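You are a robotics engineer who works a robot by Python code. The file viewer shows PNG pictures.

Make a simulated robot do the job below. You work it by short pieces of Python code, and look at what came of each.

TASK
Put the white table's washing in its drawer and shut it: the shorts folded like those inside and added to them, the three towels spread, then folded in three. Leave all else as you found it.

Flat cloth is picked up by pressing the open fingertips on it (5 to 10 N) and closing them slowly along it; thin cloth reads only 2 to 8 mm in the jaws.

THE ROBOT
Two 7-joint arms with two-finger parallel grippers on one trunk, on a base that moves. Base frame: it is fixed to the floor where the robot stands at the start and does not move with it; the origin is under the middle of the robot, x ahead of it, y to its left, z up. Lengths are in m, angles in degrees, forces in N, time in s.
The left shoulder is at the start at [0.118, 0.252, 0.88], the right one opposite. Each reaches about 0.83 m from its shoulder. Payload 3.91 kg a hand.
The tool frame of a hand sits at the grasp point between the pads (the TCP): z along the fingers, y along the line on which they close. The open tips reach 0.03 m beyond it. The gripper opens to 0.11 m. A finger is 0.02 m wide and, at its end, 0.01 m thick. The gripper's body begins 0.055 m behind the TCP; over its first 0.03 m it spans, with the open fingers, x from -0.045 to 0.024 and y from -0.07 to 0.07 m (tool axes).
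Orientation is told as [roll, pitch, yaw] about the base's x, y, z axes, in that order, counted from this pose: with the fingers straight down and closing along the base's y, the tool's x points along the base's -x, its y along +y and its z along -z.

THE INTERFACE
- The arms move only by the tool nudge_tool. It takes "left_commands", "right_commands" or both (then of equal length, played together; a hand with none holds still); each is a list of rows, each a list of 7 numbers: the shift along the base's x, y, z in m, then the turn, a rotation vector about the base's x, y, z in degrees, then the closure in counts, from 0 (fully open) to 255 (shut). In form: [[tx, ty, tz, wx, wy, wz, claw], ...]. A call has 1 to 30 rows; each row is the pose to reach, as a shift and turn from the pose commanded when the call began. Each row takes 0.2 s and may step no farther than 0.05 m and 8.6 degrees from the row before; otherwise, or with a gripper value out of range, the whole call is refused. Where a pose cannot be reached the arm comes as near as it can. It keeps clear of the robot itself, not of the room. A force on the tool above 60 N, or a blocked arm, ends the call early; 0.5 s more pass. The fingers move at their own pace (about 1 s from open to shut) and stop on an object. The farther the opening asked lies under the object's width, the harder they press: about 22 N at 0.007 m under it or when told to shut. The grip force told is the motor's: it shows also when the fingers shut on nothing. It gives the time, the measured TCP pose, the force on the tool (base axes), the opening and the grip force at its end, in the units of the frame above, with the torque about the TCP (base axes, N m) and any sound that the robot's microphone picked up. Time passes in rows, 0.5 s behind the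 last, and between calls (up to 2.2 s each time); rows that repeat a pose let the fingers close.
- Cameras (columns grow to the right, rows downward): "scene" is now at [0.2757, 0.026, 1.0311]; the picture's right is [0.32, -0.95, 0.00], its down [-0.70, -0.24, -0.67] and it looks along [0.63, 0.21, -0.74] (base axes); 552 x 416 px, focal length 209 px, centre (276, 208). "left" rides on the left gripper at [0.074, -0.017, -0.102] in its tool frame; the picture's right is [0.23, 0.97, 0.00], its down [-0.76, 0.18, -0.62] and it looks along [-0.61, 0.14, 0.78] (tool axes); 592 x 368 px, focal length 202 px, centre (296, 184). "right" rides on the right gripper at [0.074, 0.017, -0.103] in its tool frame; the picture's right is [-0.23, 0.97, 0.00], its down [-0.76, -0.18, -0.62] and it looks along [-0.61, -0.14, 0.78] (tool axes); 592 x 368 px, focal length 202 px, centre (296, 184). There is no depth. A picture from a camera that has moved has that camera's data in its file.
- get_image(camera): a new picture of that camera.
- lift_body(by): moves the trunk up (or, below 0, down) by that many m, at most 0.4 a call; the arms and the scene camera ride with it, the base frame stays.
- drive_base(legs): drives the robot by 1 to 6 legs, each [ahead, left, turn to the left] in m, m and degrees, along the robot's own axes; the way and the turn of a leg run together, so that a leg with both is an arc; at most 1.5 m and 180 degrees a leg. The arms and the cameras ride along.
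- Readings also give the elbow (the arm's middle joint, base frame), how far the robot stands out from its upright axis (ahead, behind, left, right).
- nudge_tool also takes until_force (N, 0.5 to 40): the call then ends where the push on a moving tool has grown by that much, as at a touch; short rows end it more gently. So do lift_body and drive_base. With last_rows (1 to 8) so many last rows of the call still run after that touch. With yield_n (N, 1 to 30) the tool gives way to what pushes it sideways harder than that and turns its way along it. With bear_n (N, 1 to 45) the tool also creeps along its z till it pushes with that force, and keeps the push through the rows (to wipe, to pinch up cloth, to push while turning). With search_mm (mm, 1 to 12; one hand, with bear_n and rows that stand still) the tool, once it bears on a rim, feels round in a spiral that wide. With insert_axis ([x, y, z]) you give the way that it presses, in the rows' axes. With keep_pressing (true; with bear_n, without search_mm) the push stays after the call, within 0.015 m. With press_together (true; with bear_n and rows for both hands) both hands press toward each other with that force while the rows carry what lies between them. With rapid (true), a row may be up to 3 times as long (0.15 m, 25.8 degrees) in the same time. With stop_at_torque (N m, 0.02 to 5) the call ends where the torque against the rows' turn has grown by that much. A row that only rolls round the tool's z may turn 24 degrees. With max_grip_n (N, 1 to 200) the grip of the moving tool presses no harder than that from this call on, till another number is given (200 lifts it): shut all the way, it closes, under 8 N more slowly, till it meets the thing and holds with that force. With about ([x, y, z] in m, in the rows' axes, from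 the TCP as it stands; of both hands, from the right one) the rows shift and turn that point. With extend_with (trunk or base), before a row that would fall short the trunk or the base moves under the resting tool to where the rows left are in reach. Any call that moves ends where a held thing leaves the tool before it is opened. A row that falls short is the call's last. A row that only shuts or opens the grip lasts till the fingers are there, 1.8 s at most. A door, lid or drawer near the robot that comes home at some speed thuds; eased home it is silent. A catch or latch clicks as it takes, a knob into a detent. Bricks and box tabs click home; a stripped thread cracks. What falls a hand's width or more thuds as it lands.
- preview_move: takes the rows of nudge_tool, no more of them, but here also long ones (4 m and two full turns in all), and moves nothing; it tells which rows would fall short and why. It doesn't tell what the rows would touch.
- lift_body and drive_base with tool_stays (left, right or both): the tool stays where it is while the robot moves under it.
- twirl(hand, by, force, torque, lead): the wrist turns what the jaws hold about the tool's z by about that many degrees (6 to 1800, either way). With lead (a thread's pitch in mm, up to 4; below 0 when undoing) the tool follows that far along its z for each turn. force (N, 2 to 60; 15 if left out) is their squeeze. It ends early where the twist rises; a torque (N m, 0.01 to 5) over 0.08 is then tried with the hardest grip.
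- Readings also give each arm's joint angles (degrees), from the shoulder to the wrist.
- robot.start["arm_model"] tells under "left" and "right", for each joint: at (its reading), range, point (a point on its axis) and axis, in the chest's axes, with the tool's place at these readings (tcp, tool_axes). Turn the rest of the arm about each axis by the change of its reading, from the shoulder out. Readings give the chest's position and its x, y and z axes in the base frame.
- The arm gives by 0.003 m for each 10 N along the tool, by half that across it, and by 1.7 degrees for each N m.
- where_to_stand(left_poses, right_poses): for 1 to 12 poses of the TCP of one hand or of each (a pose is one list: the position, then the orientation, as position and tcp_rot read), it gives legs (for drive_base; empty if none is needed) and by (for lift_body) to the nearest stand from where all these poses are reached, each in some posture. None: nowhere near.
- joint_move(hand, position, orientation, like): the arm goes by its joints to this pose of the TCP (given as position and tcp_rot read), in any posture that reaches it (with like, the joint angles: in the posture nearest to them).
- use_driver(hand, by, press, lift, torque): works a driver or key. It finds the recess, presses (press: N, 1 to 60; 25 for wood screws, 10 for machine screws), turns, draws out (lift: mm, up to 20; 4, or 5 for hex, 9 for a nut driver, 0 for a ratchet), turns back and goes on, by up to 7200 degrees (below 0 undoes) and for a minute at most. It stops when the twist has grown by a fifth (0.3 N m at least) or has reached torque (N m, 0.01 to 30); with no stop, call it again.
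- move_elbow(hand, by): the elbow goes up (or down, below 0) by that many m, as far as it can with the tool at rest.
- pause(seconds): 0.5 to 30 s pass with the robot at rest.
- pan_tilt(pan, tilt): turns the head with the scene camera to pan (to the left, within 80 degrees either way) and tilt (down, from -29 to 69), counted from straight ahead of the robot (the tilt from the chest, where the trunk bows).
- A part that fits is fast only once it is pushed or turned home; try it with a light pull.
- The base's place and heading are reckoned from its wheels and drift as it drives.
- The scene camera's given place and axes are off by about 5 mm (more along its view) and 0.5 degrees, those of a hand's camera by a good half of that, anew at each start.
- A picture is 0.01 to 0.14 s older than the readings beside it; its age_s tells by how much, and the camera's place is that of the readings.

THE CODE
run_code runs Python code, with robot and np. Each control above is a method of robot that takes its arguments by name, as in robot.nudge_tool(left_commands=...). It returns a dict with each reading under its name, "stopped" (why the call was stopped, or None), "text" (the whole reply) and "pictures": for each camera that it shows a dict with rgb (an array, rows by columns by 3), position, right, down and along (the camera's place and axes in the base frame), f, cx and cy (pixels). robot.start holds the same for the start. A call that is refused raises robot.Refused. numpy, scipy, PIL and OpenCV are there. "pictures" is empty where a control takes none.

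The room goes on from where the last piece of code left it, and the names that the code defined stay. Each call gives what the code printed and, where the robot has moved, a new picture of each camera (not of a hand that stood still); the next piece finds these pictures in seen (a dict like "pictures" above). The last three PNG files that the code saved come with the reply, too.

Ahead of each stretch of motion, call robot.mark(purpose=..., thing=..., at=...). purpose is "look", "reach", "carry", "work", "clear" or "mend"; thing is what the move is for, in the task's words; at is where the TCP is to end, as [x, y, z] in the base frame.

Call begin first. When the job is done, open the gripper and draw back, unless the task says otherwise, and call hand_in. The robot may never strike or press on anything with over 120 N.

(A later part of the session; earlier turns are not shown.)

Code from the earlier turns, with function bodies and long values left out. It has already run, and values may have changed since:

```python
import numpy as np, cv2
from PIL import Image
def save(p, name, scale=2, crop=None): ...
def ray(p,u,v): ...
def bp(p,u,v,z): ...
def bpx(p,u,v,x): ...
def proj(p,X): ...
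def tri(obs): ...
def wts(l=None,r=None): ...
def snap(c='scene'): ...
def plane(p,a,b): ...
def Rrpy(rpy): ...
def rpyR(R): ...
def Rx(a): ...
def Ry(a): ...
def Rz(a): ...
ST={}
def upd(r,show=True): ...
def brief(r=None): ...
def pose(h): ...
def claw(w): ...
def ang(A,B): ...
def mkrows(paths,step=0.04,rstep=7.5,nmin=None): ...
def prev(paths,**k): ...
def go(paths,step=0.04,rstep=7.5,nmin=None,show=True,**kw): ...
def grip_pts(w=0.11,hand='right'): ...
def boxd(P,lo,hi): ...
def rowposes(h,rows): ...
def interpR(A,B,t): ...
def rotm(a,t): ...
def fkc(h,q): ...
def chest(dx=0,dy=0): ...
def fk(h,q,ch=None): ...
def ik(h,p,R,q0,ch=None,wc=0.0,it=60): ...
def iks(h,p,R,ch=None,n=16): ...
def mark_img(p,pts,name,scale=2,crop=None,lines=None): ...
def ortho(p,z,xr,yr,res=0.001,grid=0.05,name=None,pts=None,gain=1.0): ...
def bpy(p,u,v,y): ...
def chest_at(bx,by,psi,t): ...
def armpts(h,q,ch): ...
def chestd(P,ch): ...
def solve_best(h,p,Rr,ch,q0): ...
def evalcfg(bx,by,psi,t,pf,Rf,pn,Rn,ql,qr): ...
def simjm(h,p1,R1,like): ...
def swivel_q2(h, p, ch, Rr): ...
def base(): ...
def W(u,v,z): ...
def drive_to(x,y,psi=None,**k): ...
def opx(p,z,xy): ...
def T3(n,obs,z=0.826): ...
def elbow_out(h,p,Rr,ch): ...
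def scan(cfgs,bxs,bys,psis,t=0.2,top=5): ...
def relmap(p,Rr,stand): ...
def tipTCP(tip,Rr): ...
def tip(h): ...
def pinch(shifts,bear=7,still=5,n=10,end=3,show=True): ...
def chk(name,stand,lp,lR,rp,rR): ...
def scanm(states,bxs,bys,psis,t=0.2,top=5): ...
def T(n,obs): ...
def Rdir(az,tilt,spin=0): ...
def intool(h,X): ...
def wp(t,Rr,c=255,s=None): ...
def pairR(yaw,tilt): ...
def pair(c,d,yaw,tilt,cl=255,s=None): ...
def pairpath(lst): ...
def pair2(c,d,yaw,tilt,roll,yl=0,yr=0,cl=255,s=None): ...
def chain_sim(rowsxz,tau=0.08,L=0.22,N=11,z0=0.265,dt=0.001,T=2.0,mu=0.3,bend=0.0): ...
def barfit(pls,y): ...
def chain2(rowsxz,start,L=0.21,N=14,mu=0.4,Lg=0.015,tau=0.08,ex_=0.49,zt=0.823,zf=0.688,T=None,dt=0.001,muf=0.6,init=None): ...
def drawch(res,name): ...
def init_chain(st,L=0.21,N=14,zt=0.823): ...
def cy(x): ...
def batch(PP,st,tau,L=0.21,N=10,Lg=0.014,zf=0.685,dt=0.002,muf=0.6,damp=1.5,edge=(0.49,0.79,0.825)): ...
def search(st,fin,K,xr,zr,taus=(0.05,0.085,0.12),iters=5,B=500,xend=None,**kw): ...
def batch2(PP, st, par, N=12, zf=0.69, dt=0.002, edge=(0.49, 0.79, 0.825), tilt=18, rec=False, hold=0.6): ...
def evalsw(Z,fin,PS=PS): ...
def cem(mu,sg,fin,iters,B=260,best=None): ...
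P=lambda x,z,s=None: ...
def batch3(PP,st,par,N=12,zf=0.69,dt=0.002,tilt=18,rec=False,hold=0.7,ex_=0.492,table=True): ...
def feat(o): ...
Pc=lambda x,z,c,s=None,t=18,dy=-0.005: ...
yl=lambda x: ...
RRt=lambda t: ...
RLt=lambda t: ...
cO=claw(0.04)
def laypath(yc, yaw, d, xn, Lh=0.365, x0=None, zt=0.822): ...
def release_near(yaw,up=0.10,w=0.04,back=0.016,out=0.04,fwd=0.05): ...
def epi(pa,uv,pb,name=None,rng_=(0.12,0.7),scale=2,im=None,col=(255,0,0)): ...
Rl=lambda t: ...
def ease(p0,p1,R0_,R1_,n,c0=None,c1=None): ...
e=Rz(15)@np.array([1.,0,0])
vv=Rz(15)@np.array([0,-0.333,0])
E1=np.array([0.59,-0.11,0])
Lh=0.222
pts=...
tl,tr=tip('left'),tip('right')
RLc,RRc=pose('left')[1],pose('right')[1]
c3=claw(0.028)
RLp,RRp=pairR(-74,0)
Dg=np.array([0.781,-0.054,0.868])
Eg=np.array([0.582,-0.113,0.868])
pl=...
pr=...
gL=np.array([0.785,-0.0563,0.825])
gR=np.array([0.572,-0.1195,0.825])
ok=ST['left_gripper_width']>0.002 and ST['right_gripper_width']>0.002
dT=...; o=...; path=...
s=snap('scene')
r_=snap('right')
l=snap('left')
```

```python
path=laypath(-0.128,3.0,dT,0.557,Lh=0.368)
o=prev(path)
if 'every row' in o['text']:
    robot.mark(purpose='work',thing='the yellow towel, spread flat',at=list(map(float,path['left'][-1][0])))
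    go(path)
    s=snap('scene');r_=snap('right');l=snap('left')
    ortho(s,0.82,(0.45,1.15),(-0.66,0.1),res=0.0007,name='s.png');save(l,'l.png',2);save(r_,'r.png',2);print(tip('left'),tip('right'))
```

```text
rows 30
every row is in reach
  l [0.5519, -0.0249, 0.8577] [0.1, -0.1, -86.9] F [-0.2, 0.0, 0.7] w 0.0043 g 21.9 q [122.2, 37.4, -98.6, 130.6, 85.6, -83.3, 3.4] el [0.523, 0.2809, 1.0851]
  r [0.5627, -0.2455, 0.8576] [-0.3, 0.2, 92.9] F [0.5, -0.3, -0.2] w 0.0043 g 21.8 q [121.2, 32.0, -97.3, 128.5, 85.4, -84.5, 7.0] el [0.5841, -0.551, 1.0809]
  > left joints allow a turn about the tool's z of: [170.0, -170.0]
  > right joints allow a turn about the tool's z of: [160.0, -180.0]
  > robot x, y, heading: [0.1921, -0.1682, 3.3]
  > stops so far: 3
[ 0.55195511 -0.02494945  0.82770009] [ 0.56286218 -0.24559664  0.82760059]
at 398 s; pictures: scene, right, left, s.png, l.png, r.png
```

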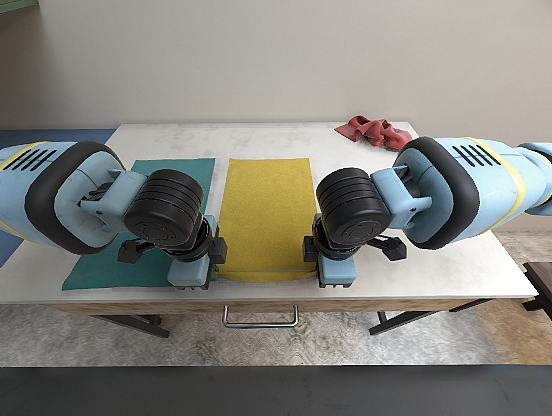

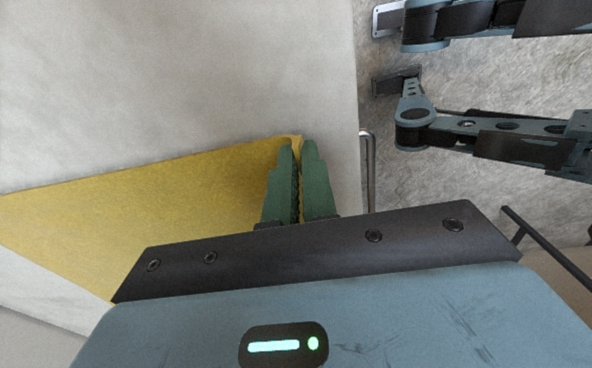

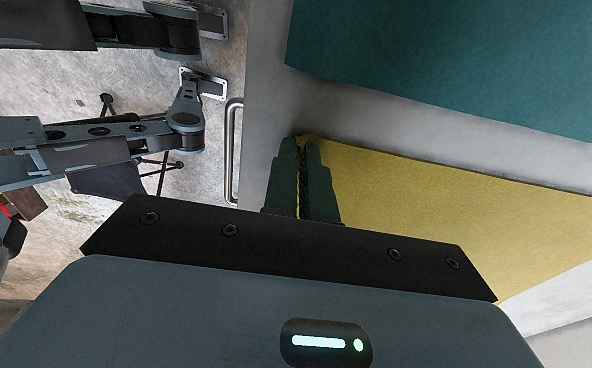

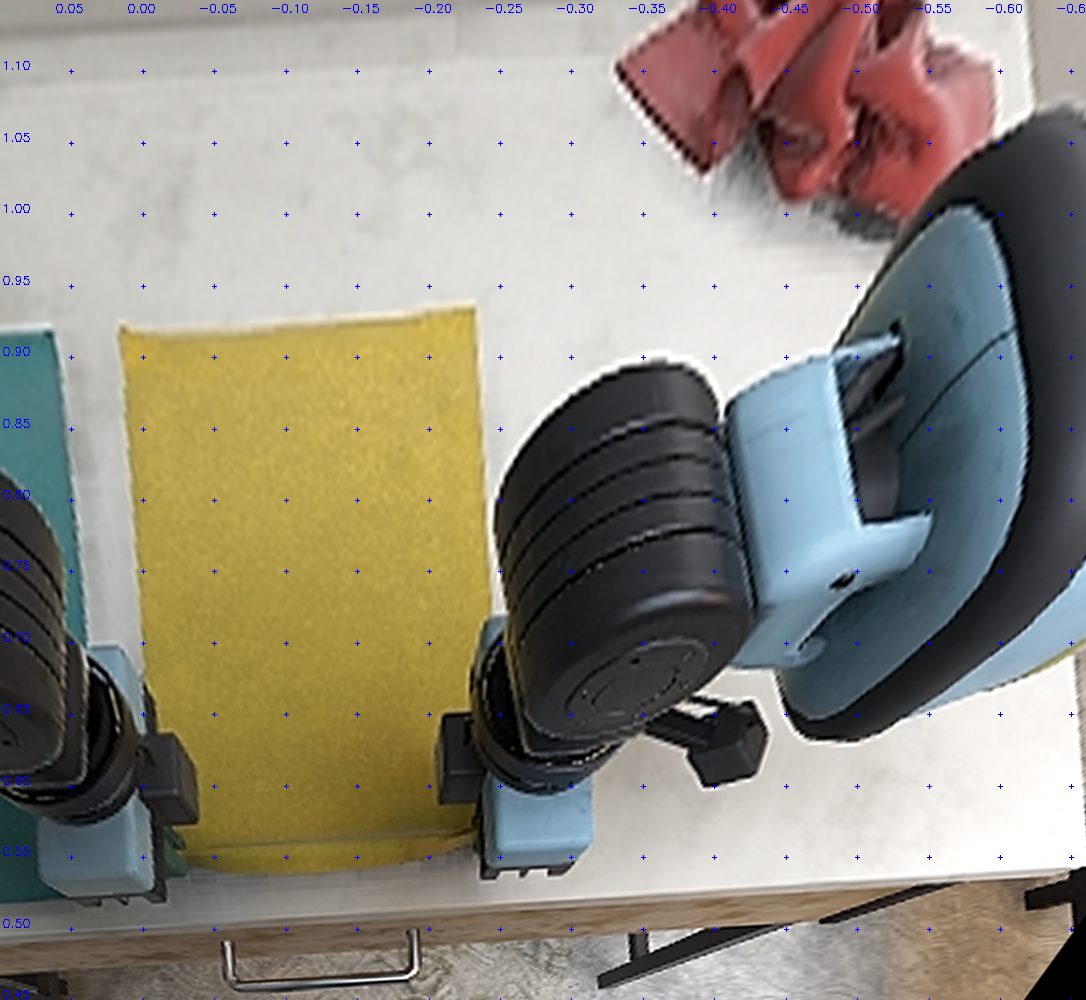

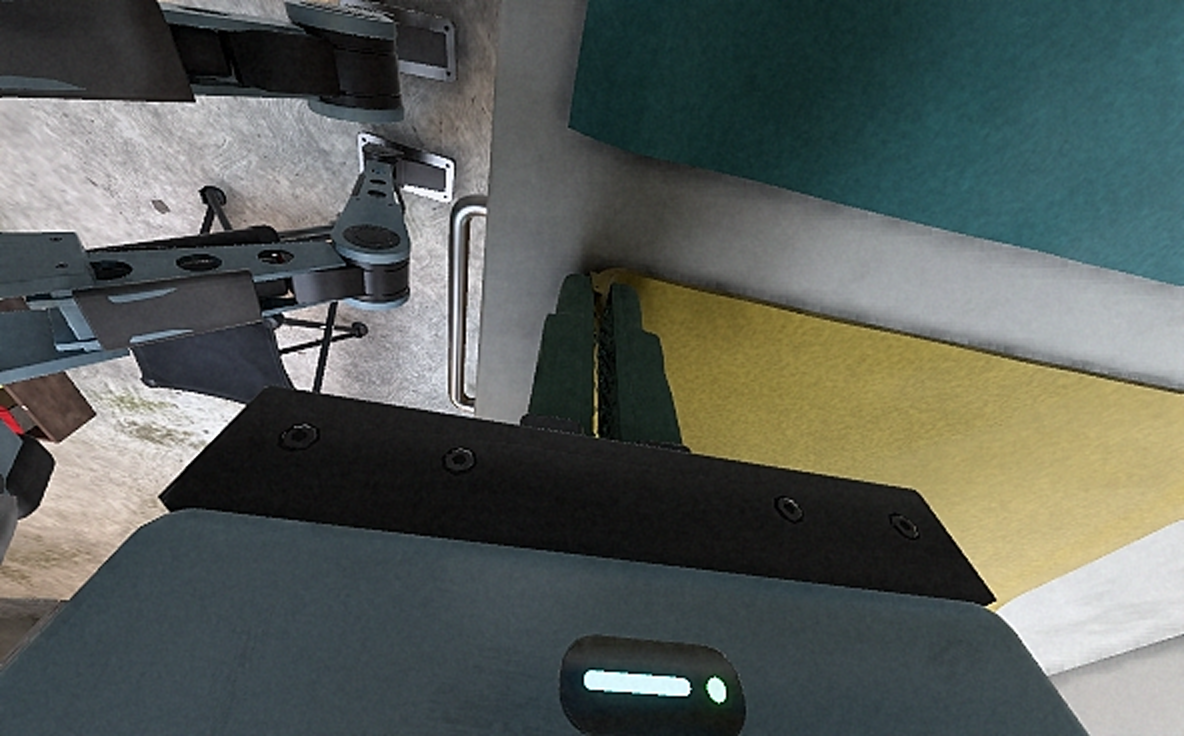

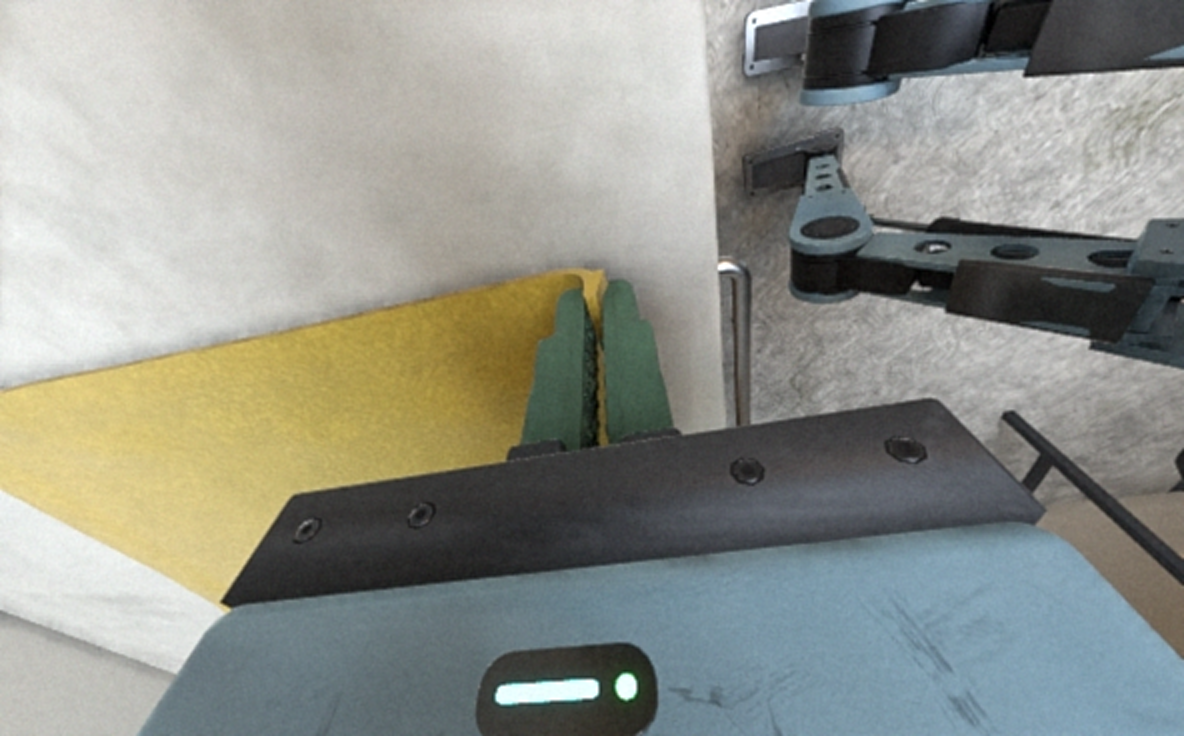

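```python
path=release_near(3,up=0.12,out=0.07,fwd=0.08)
path['right'][-1]=wp(tip('right')+[0.10,-0.16,0.12],pose('right')[1],cO,0.045)
o=prev(path)
robot.mark(purpose='clear',thing='the yellow towel',at=list(map(float,path['right'][-1][0])))
go(path,show=False)
s=snap('scene');ortho(s,0.82,(0.45,1.15),(-0.66,0.4),res=0.001,name='o.png')
robot.mark(purpose='reach',thing='the red towel',at=[1.08,-0.35,0.85])
drive_to(0.315,-0.25,3)
s=snap('scene');r_=snap('right');l=snap('left')
save(s,'s.png',10,crop=(300,115,420,200));save(r_,'r.png',2)
```

```text
rows 13
every row is in reach
  l [0.7491, -0.0345, 0.9776] [0.0, -0.3, -87.1] F [-1.0, 0.3, 0.1] w 0.0398 g 0.0 q [133.3, 46.6, -90.2, 116.7, 101.8, -93.8, -19.6] el [0.6049, 0.2381, 1.14]
  r [0.7831, -0.4896, 0.9775] [-0.2, 0.1, 92.8] F [0.2, -0.6, 0.0] w 0.0398 g 0.0 q [132.1, 56.1, -89.1, 115.6, 99.9, -96.5, -29.8] el [0.6192, -0.7481, 1.1268]
  > robot x, y, heading: [0.3127, -0.251, 3.0]
  > stops so far: 3
at 403 s; pictures: scene, right, left, o.png, s.png, r.png
```

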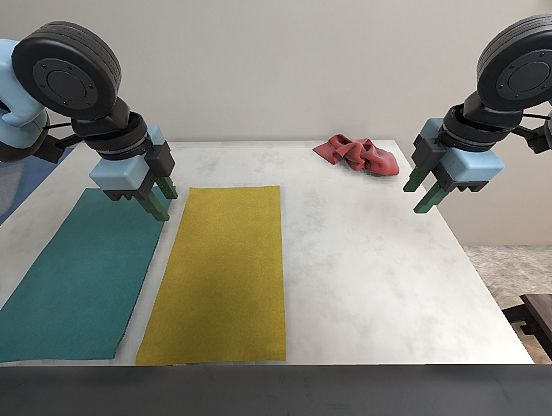

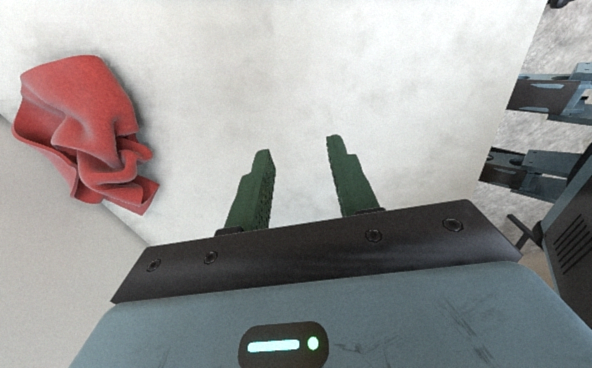

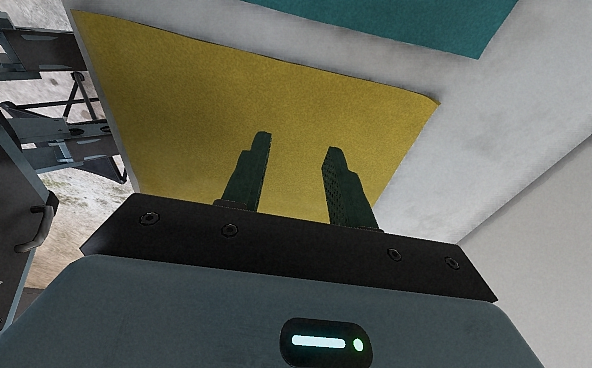

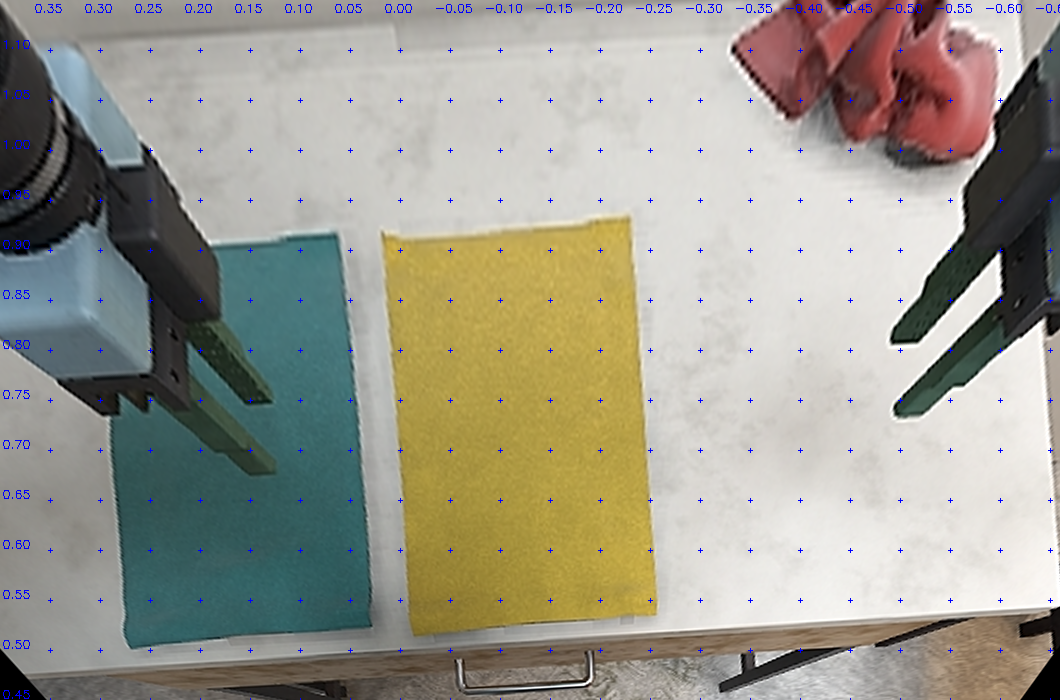

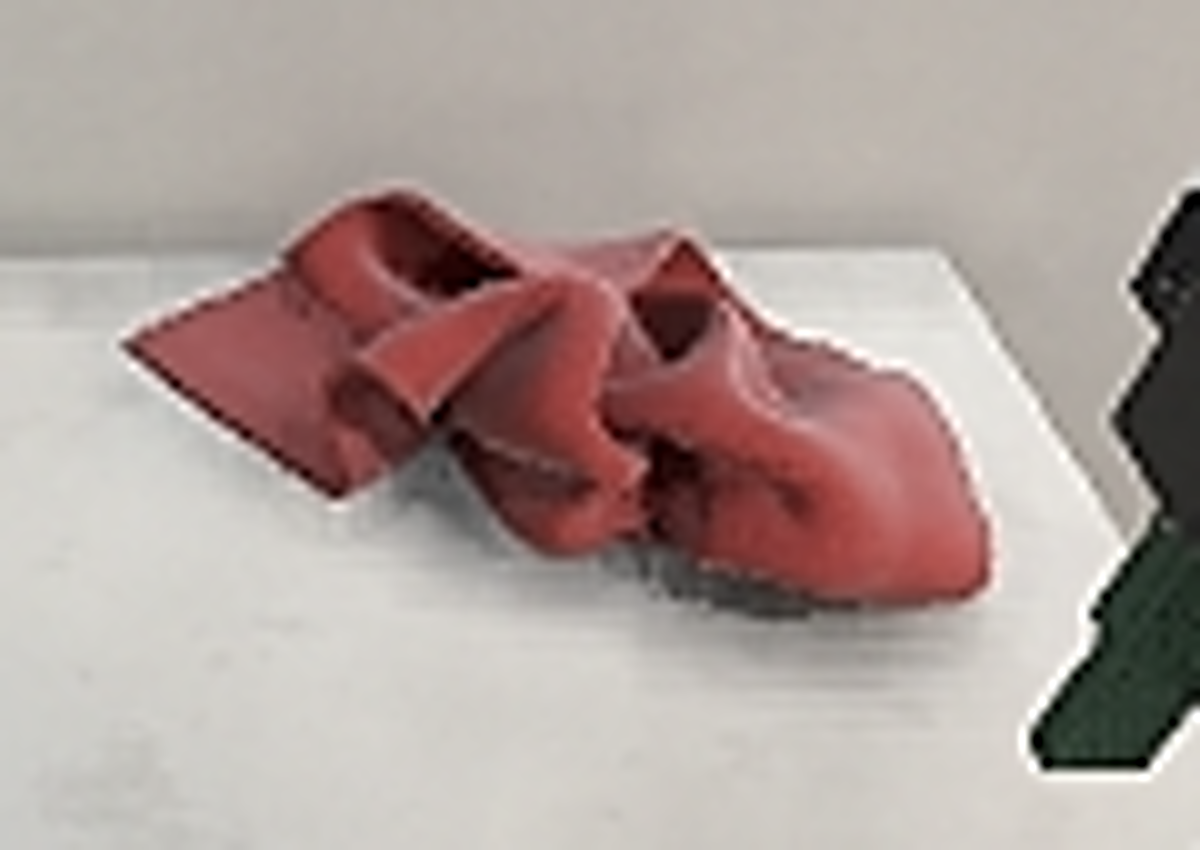

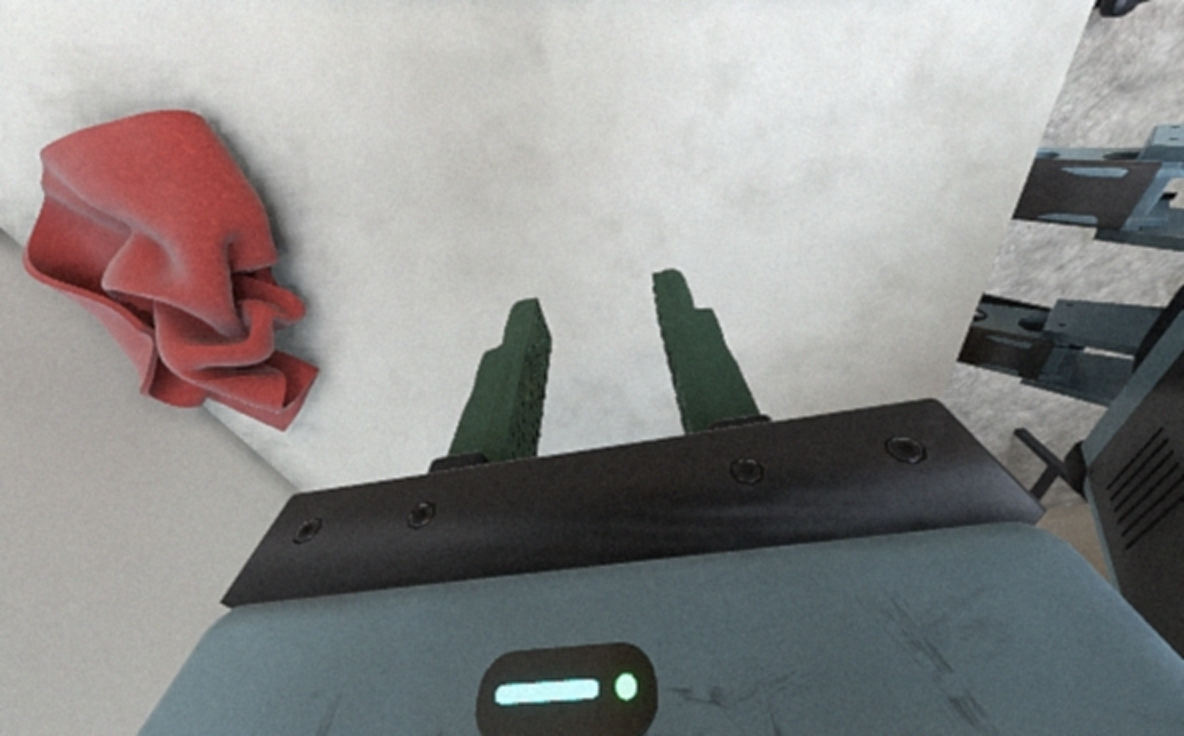

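```python
R1=bp(s,312.2,149.6,0.822);print(R1,bp(r_,143.5,215,0.822),bp(s,394,139.5,0.818),bp(s,300,140.7,0.818))
Rr1=Rdir(3,34,0)
pr=[wp([0.93,-0.42,0.93],Rdir(3,18,45),cO,0.04),wp([1.06,-0.355,0.875],Rr1,claw(0.05),0.035)]
path={'right':pr}
o=prev(path)
if 'every row' in o['text']:
    go(path)
    r_=snap('right');s=snap('scene');save(r_,'r.png',2);ortho(r_,0.822,(1.0,1.18),(-0.46,-0.26),res=0.0003,grid=0.02,name='o.png');print(tip('right'))
```

```text
[ 1.10060986 -0.32964033  0.822     ] [ 1.10024484 -0.34013421  0.822     ] [ 1.17857851 -0.61895785  0.818     ] [ 1.15420265 -0.29089339  0.818     ]
rows 14
every row is in reach
  l [0.7496, -0.0348, 0.9775] [-0.1, -0.3, -87.1] F [-1.0, 0.2, 0.0] w 0.0398 g 0.0 q [133.5, 46.6, -90.1, 116.6, 102.0, -93.9, -19.6] el [0.6051, 0.237, 1.1389]
  r [1.0438, -0.3554, 0.8995] [-0.1, -34.1, 3.1] F [0.4, -0.8, -0.5] w 0.0503 g 0.0 q [118.5, 22.4, -90.9, 70.9, 61.1, -66.1, 54.8] el [0.7229, -0.582, 1.0711]
  > right joints allow a turn about the tool's z of: [170.0, -230.0]
  > robot x, y, heading: [0.3129, -0.2511, 3.0]
  > stops so far: 3
[ 1.06059736 -0.35454272  0.87465823]
at 407 s; pictures: scene, right, r.png, o.png
```

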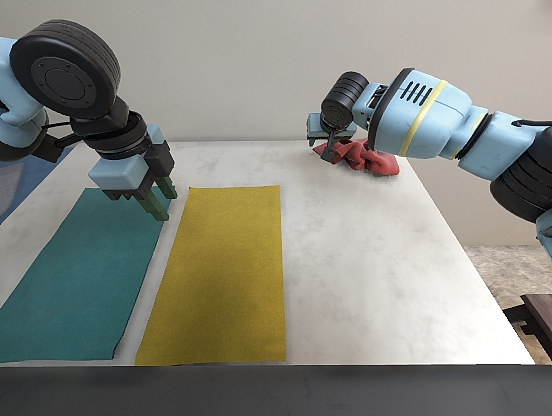

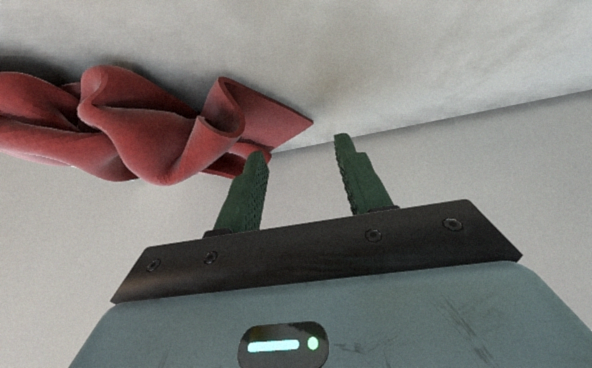

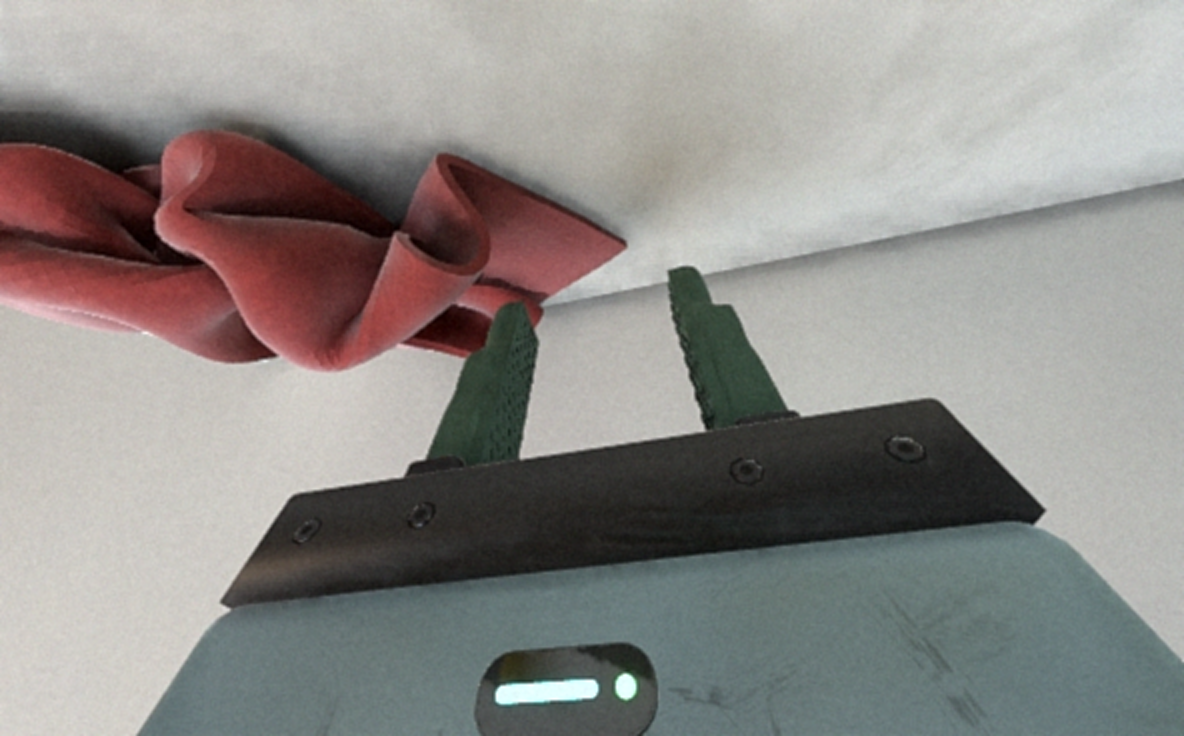

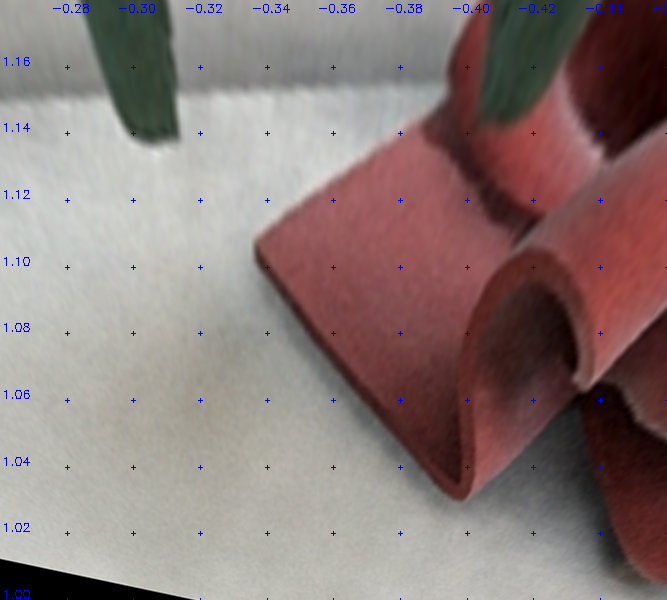

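```python
Rr1=Rdir(-3,33,0);g=np.array([1.105,-0.357,0.831]);c44=claw(0.044)
path={'right':[wp(g+[-0.012,0,0.018],Rr1,c44,0.02),wp(g,Rr1,c44,0.012)]}
o=prev(path)
if 'every row' in o['text']:
    go(path,show=False)
    pinch({'right':[0,0,0]},bear=7,still=4,n=9,end=2)
    r_=snap('right');save(r_,'r.png',4,crop=(160,40,420,240));print(tip('right'))
```

```text
rows 5
every row is in reach
  l [0.7488, -0.0348, 0.9779] [0.0, -0.3, -87.1] F [-1.0, -0.1, 0.0] w 0.0398 g 0.0 q [133.5, 46.6, -90.1, 116.6, 102.0, -93.9, -19.6] el [0.6051, 0.237, 1.1389]
  r [1.0967, -0.357, 0.8489] [0.1, -33.1, -3.2] F [-0.7, -2.1, 8.7] w 0.0047 g 21.8 q [113.3, 9.7, -89.2, 42.8, 61.7, -59.8, 47.1] el [0.7299, -0.509, 1.0408]
  > right joints allow a turn about the tool's z of: [130.0, -220.0]
  > robot x, y, heading: [0.3129, -0.2511, 3.0]
  > stops so far: 3
[ 1.11306041 -0.35786225  0.82376848]
at 413 s; pictures: scene, right, r.png
```

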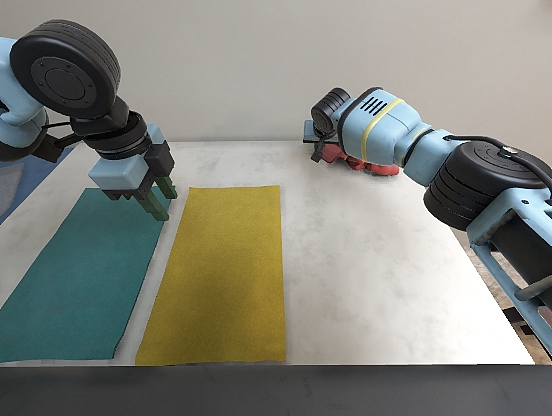

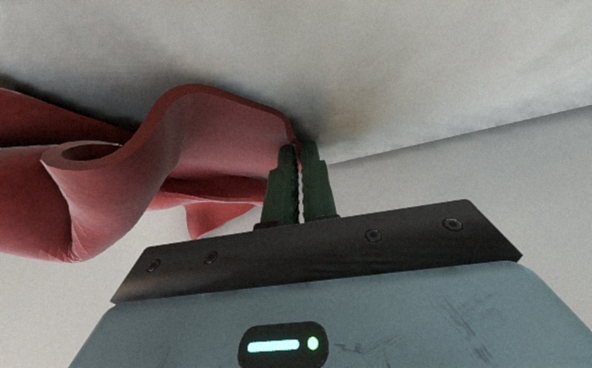

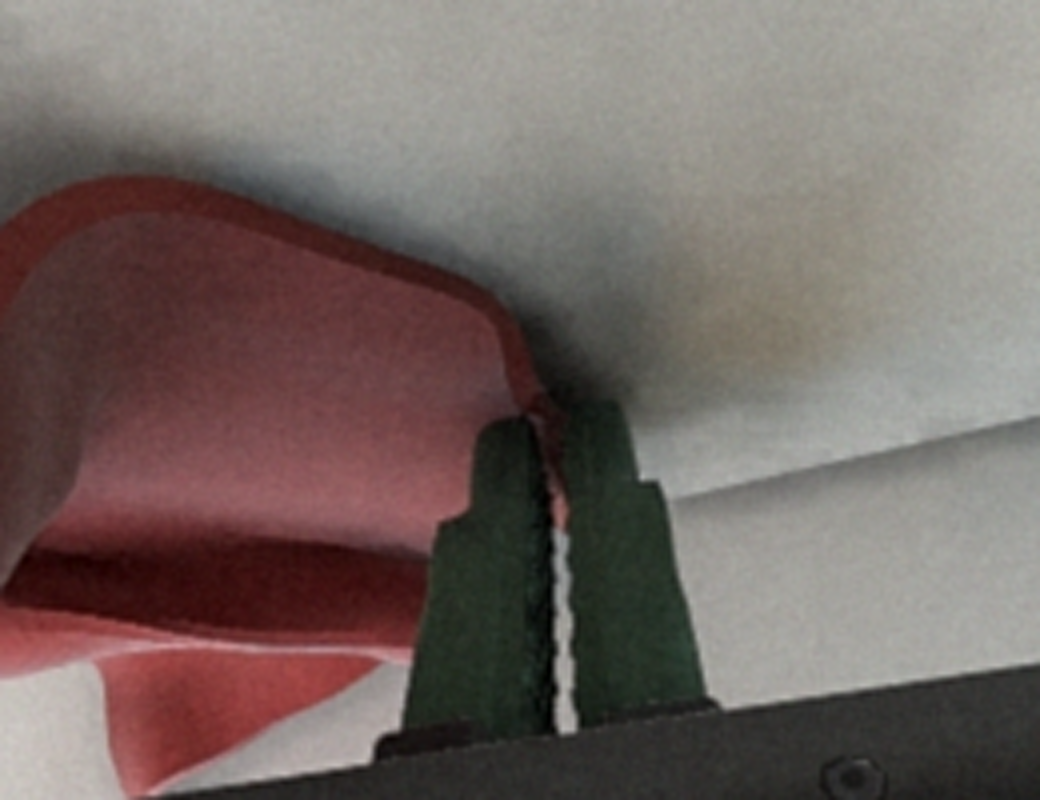

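```python
t=tip('right');Rc=pose('right')[1]
robot.mark(purpose='carry',thing='the red towel, lifted by one corner',at=[0.91,-0.32,1.34])
pr=[wp(t+[-0.008,0,0.03],Rc,255,0.02),wp([1.06,-0.39,0.99],Rdir(0,38,0),255,0.045),wp([1.01,-0.39,1.17],Rdir(0,44,0),255,0.045),wp([0.96,-0.35,1.29],Rdir(0,49,0),255,0.03),wp([0.94,-0.33,1.315],Rdir(0,50,0),255,0.016),wp([0.935,-0.325,1.32],Rdir(0,50,0),255,0.005)]
t0_=tip('left');RL0=pose('left')[1];Rg=Rdir(-35,75,0);p1=np.array([0.81,-0.17,1.06])
pl=[wp(t0_*(1-u)+p1*u,interpR(RL0,Rg,u),claw(0.05)) for u in(0.08,0.36,0.66,0.88,0.96,1.0)]
path={'left':pl,'right':pr}
o=prev(path)
if 'every row' in o['text']:
    go(path)
    s=snap('scene');r_=snap('right');l=snap('left')
    save(s,'s.png',2);save(l,'l.png',2);save(r_,'r.png',2);print(tip('left'),tip('right'))
```

```text
rows 21
every row is in reach
  l [0.7868, -0.153, 1.0678] [-0.6, -74.7, -34.6] F [-0.3, 0.5, 0.4] w 0.0499 g 0.0 q [113.3, 50.3, -74.5, 141.0, 30.0, -57.6, 67.6] el [0.5941, 0.2529, 1.063]
  r [0.9114, -0.3252, 1.3344] [0.1, -49.8, 0.1] F [0.7, -0.7, -0.9] w 0.0043 g 22.0 q [155.9, 17.4, -74.0, 73.0, 71.9, -98.3, 54.4] el [0.6642, -0.5578, 1.2801]
  > left joints allow a turn about the tool's z of: [290.0, -180.0]
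  > right joints allow a turn about the tool's z of: [120.0, -220.0]
  > robot x, y, heading: [0.3129, -0.2511, 3.0]
  > stops so far: 3
[ 0.81043917 -0.16968923  1.05988424] [ 0.93431372 -0.32510765  1.3150363 ]
at 418 s; pictures: scene, right, left, s.png, l.png, r.png
```

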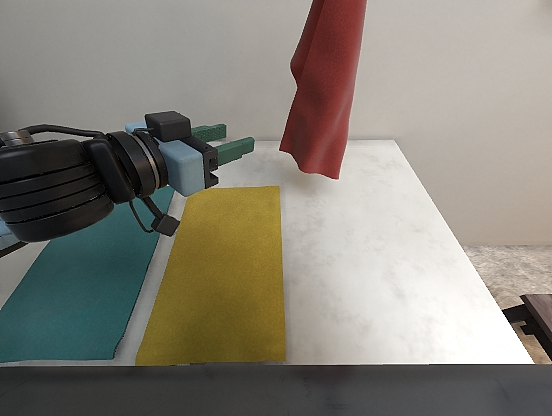

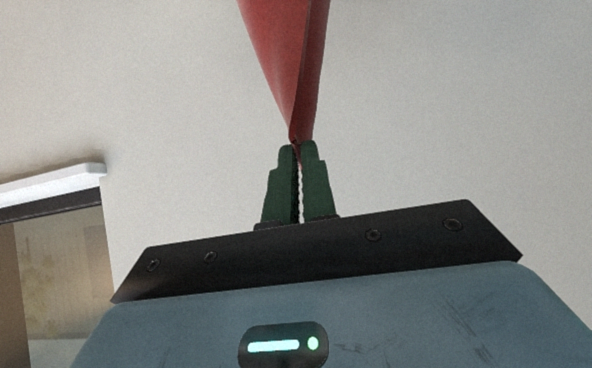

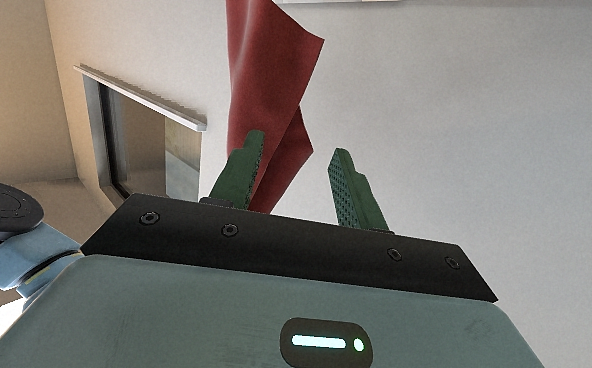

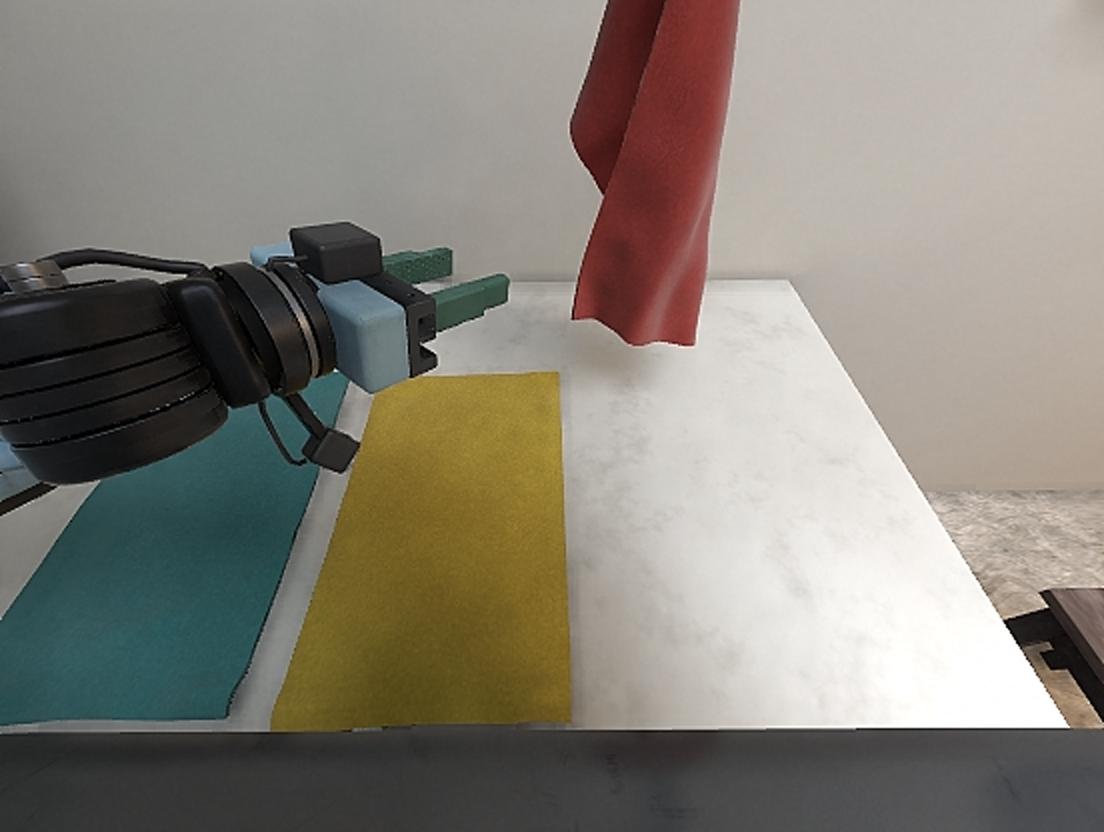

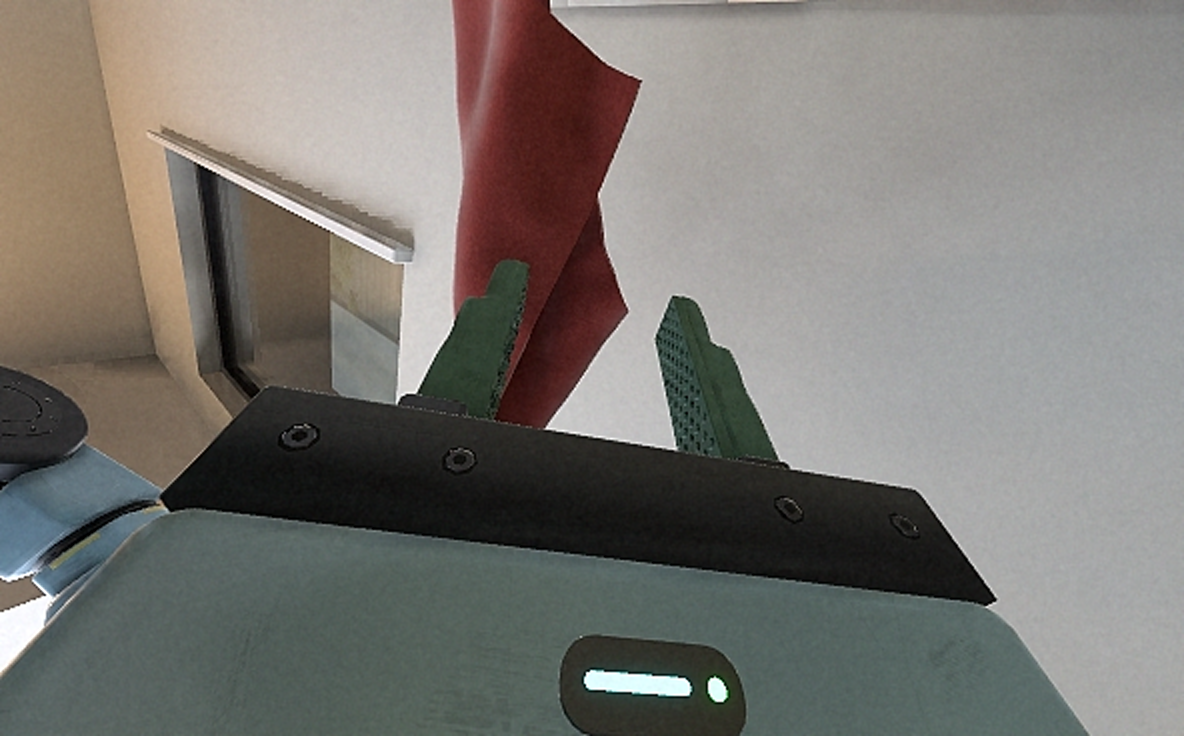

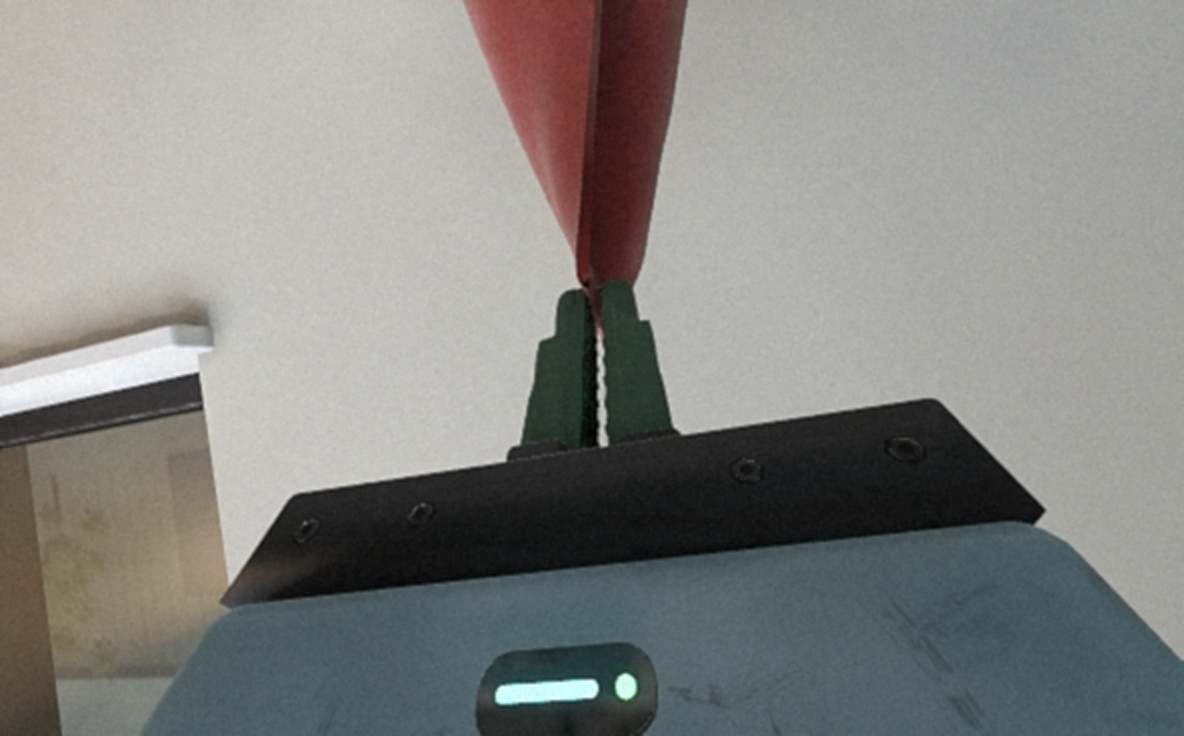

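```python
upd(robot.pause(seconds=1.0),show=False)
s=snap('scene');l=snap('left');r_=snap('right')
save(s,'s.png',6,crop=(250,0,390,190));save(l,'l.png',5,crop=(210,0,370,230))
```

```text
at 423 s; pictures: scene, s.png, l.png
```

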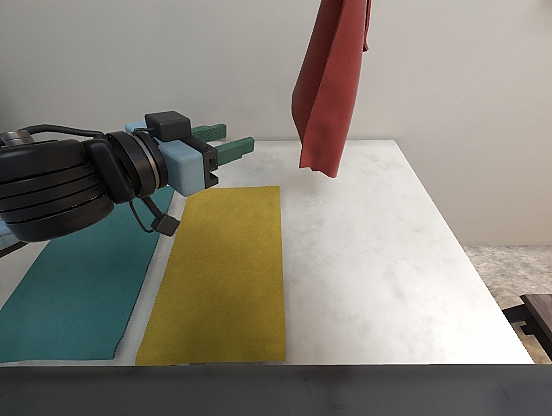

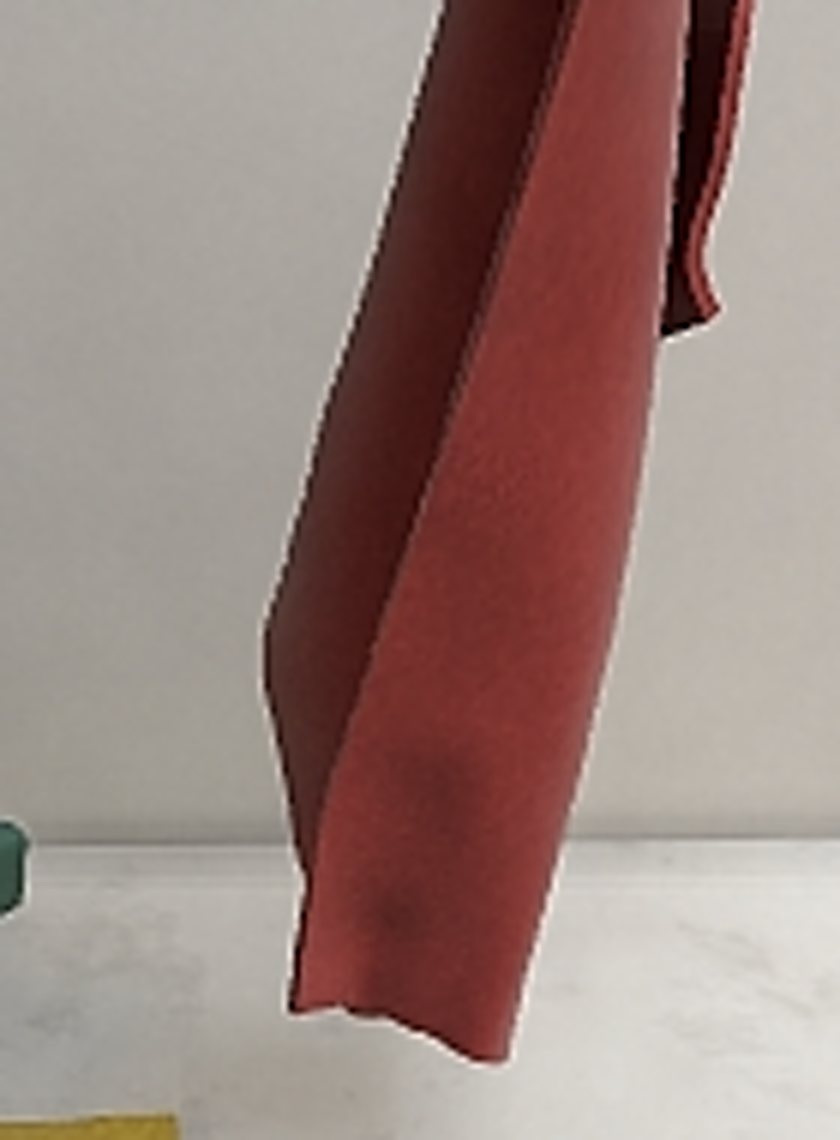

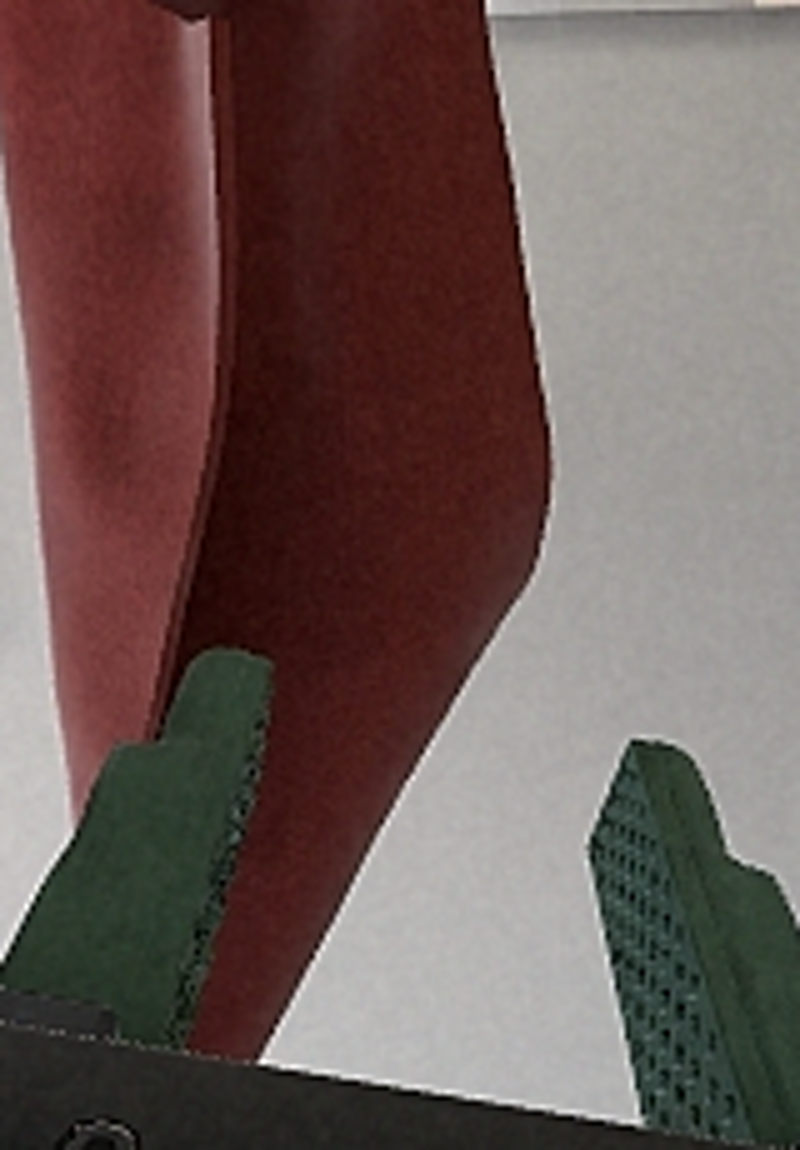

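```python
ims=[]
for k in range(3):
    s=snap('scene');ims.append(cv2.resize(s['rgb'][0:190,260:400],None,fx=3,fy=3,interpolation=cv2.INTER_CUBIC))
    if k<2: upd(robot.pause(seconds=0.7),show=False)
l=snap('left');r_=snap('right')
Image.fromarray(np.hstack(ims)).save('s.png');save(l,'l.png',2);save(r_,'r.png',2)
```

```text
at 428 s; pictures: scene, s.png, l.png, r.png
```

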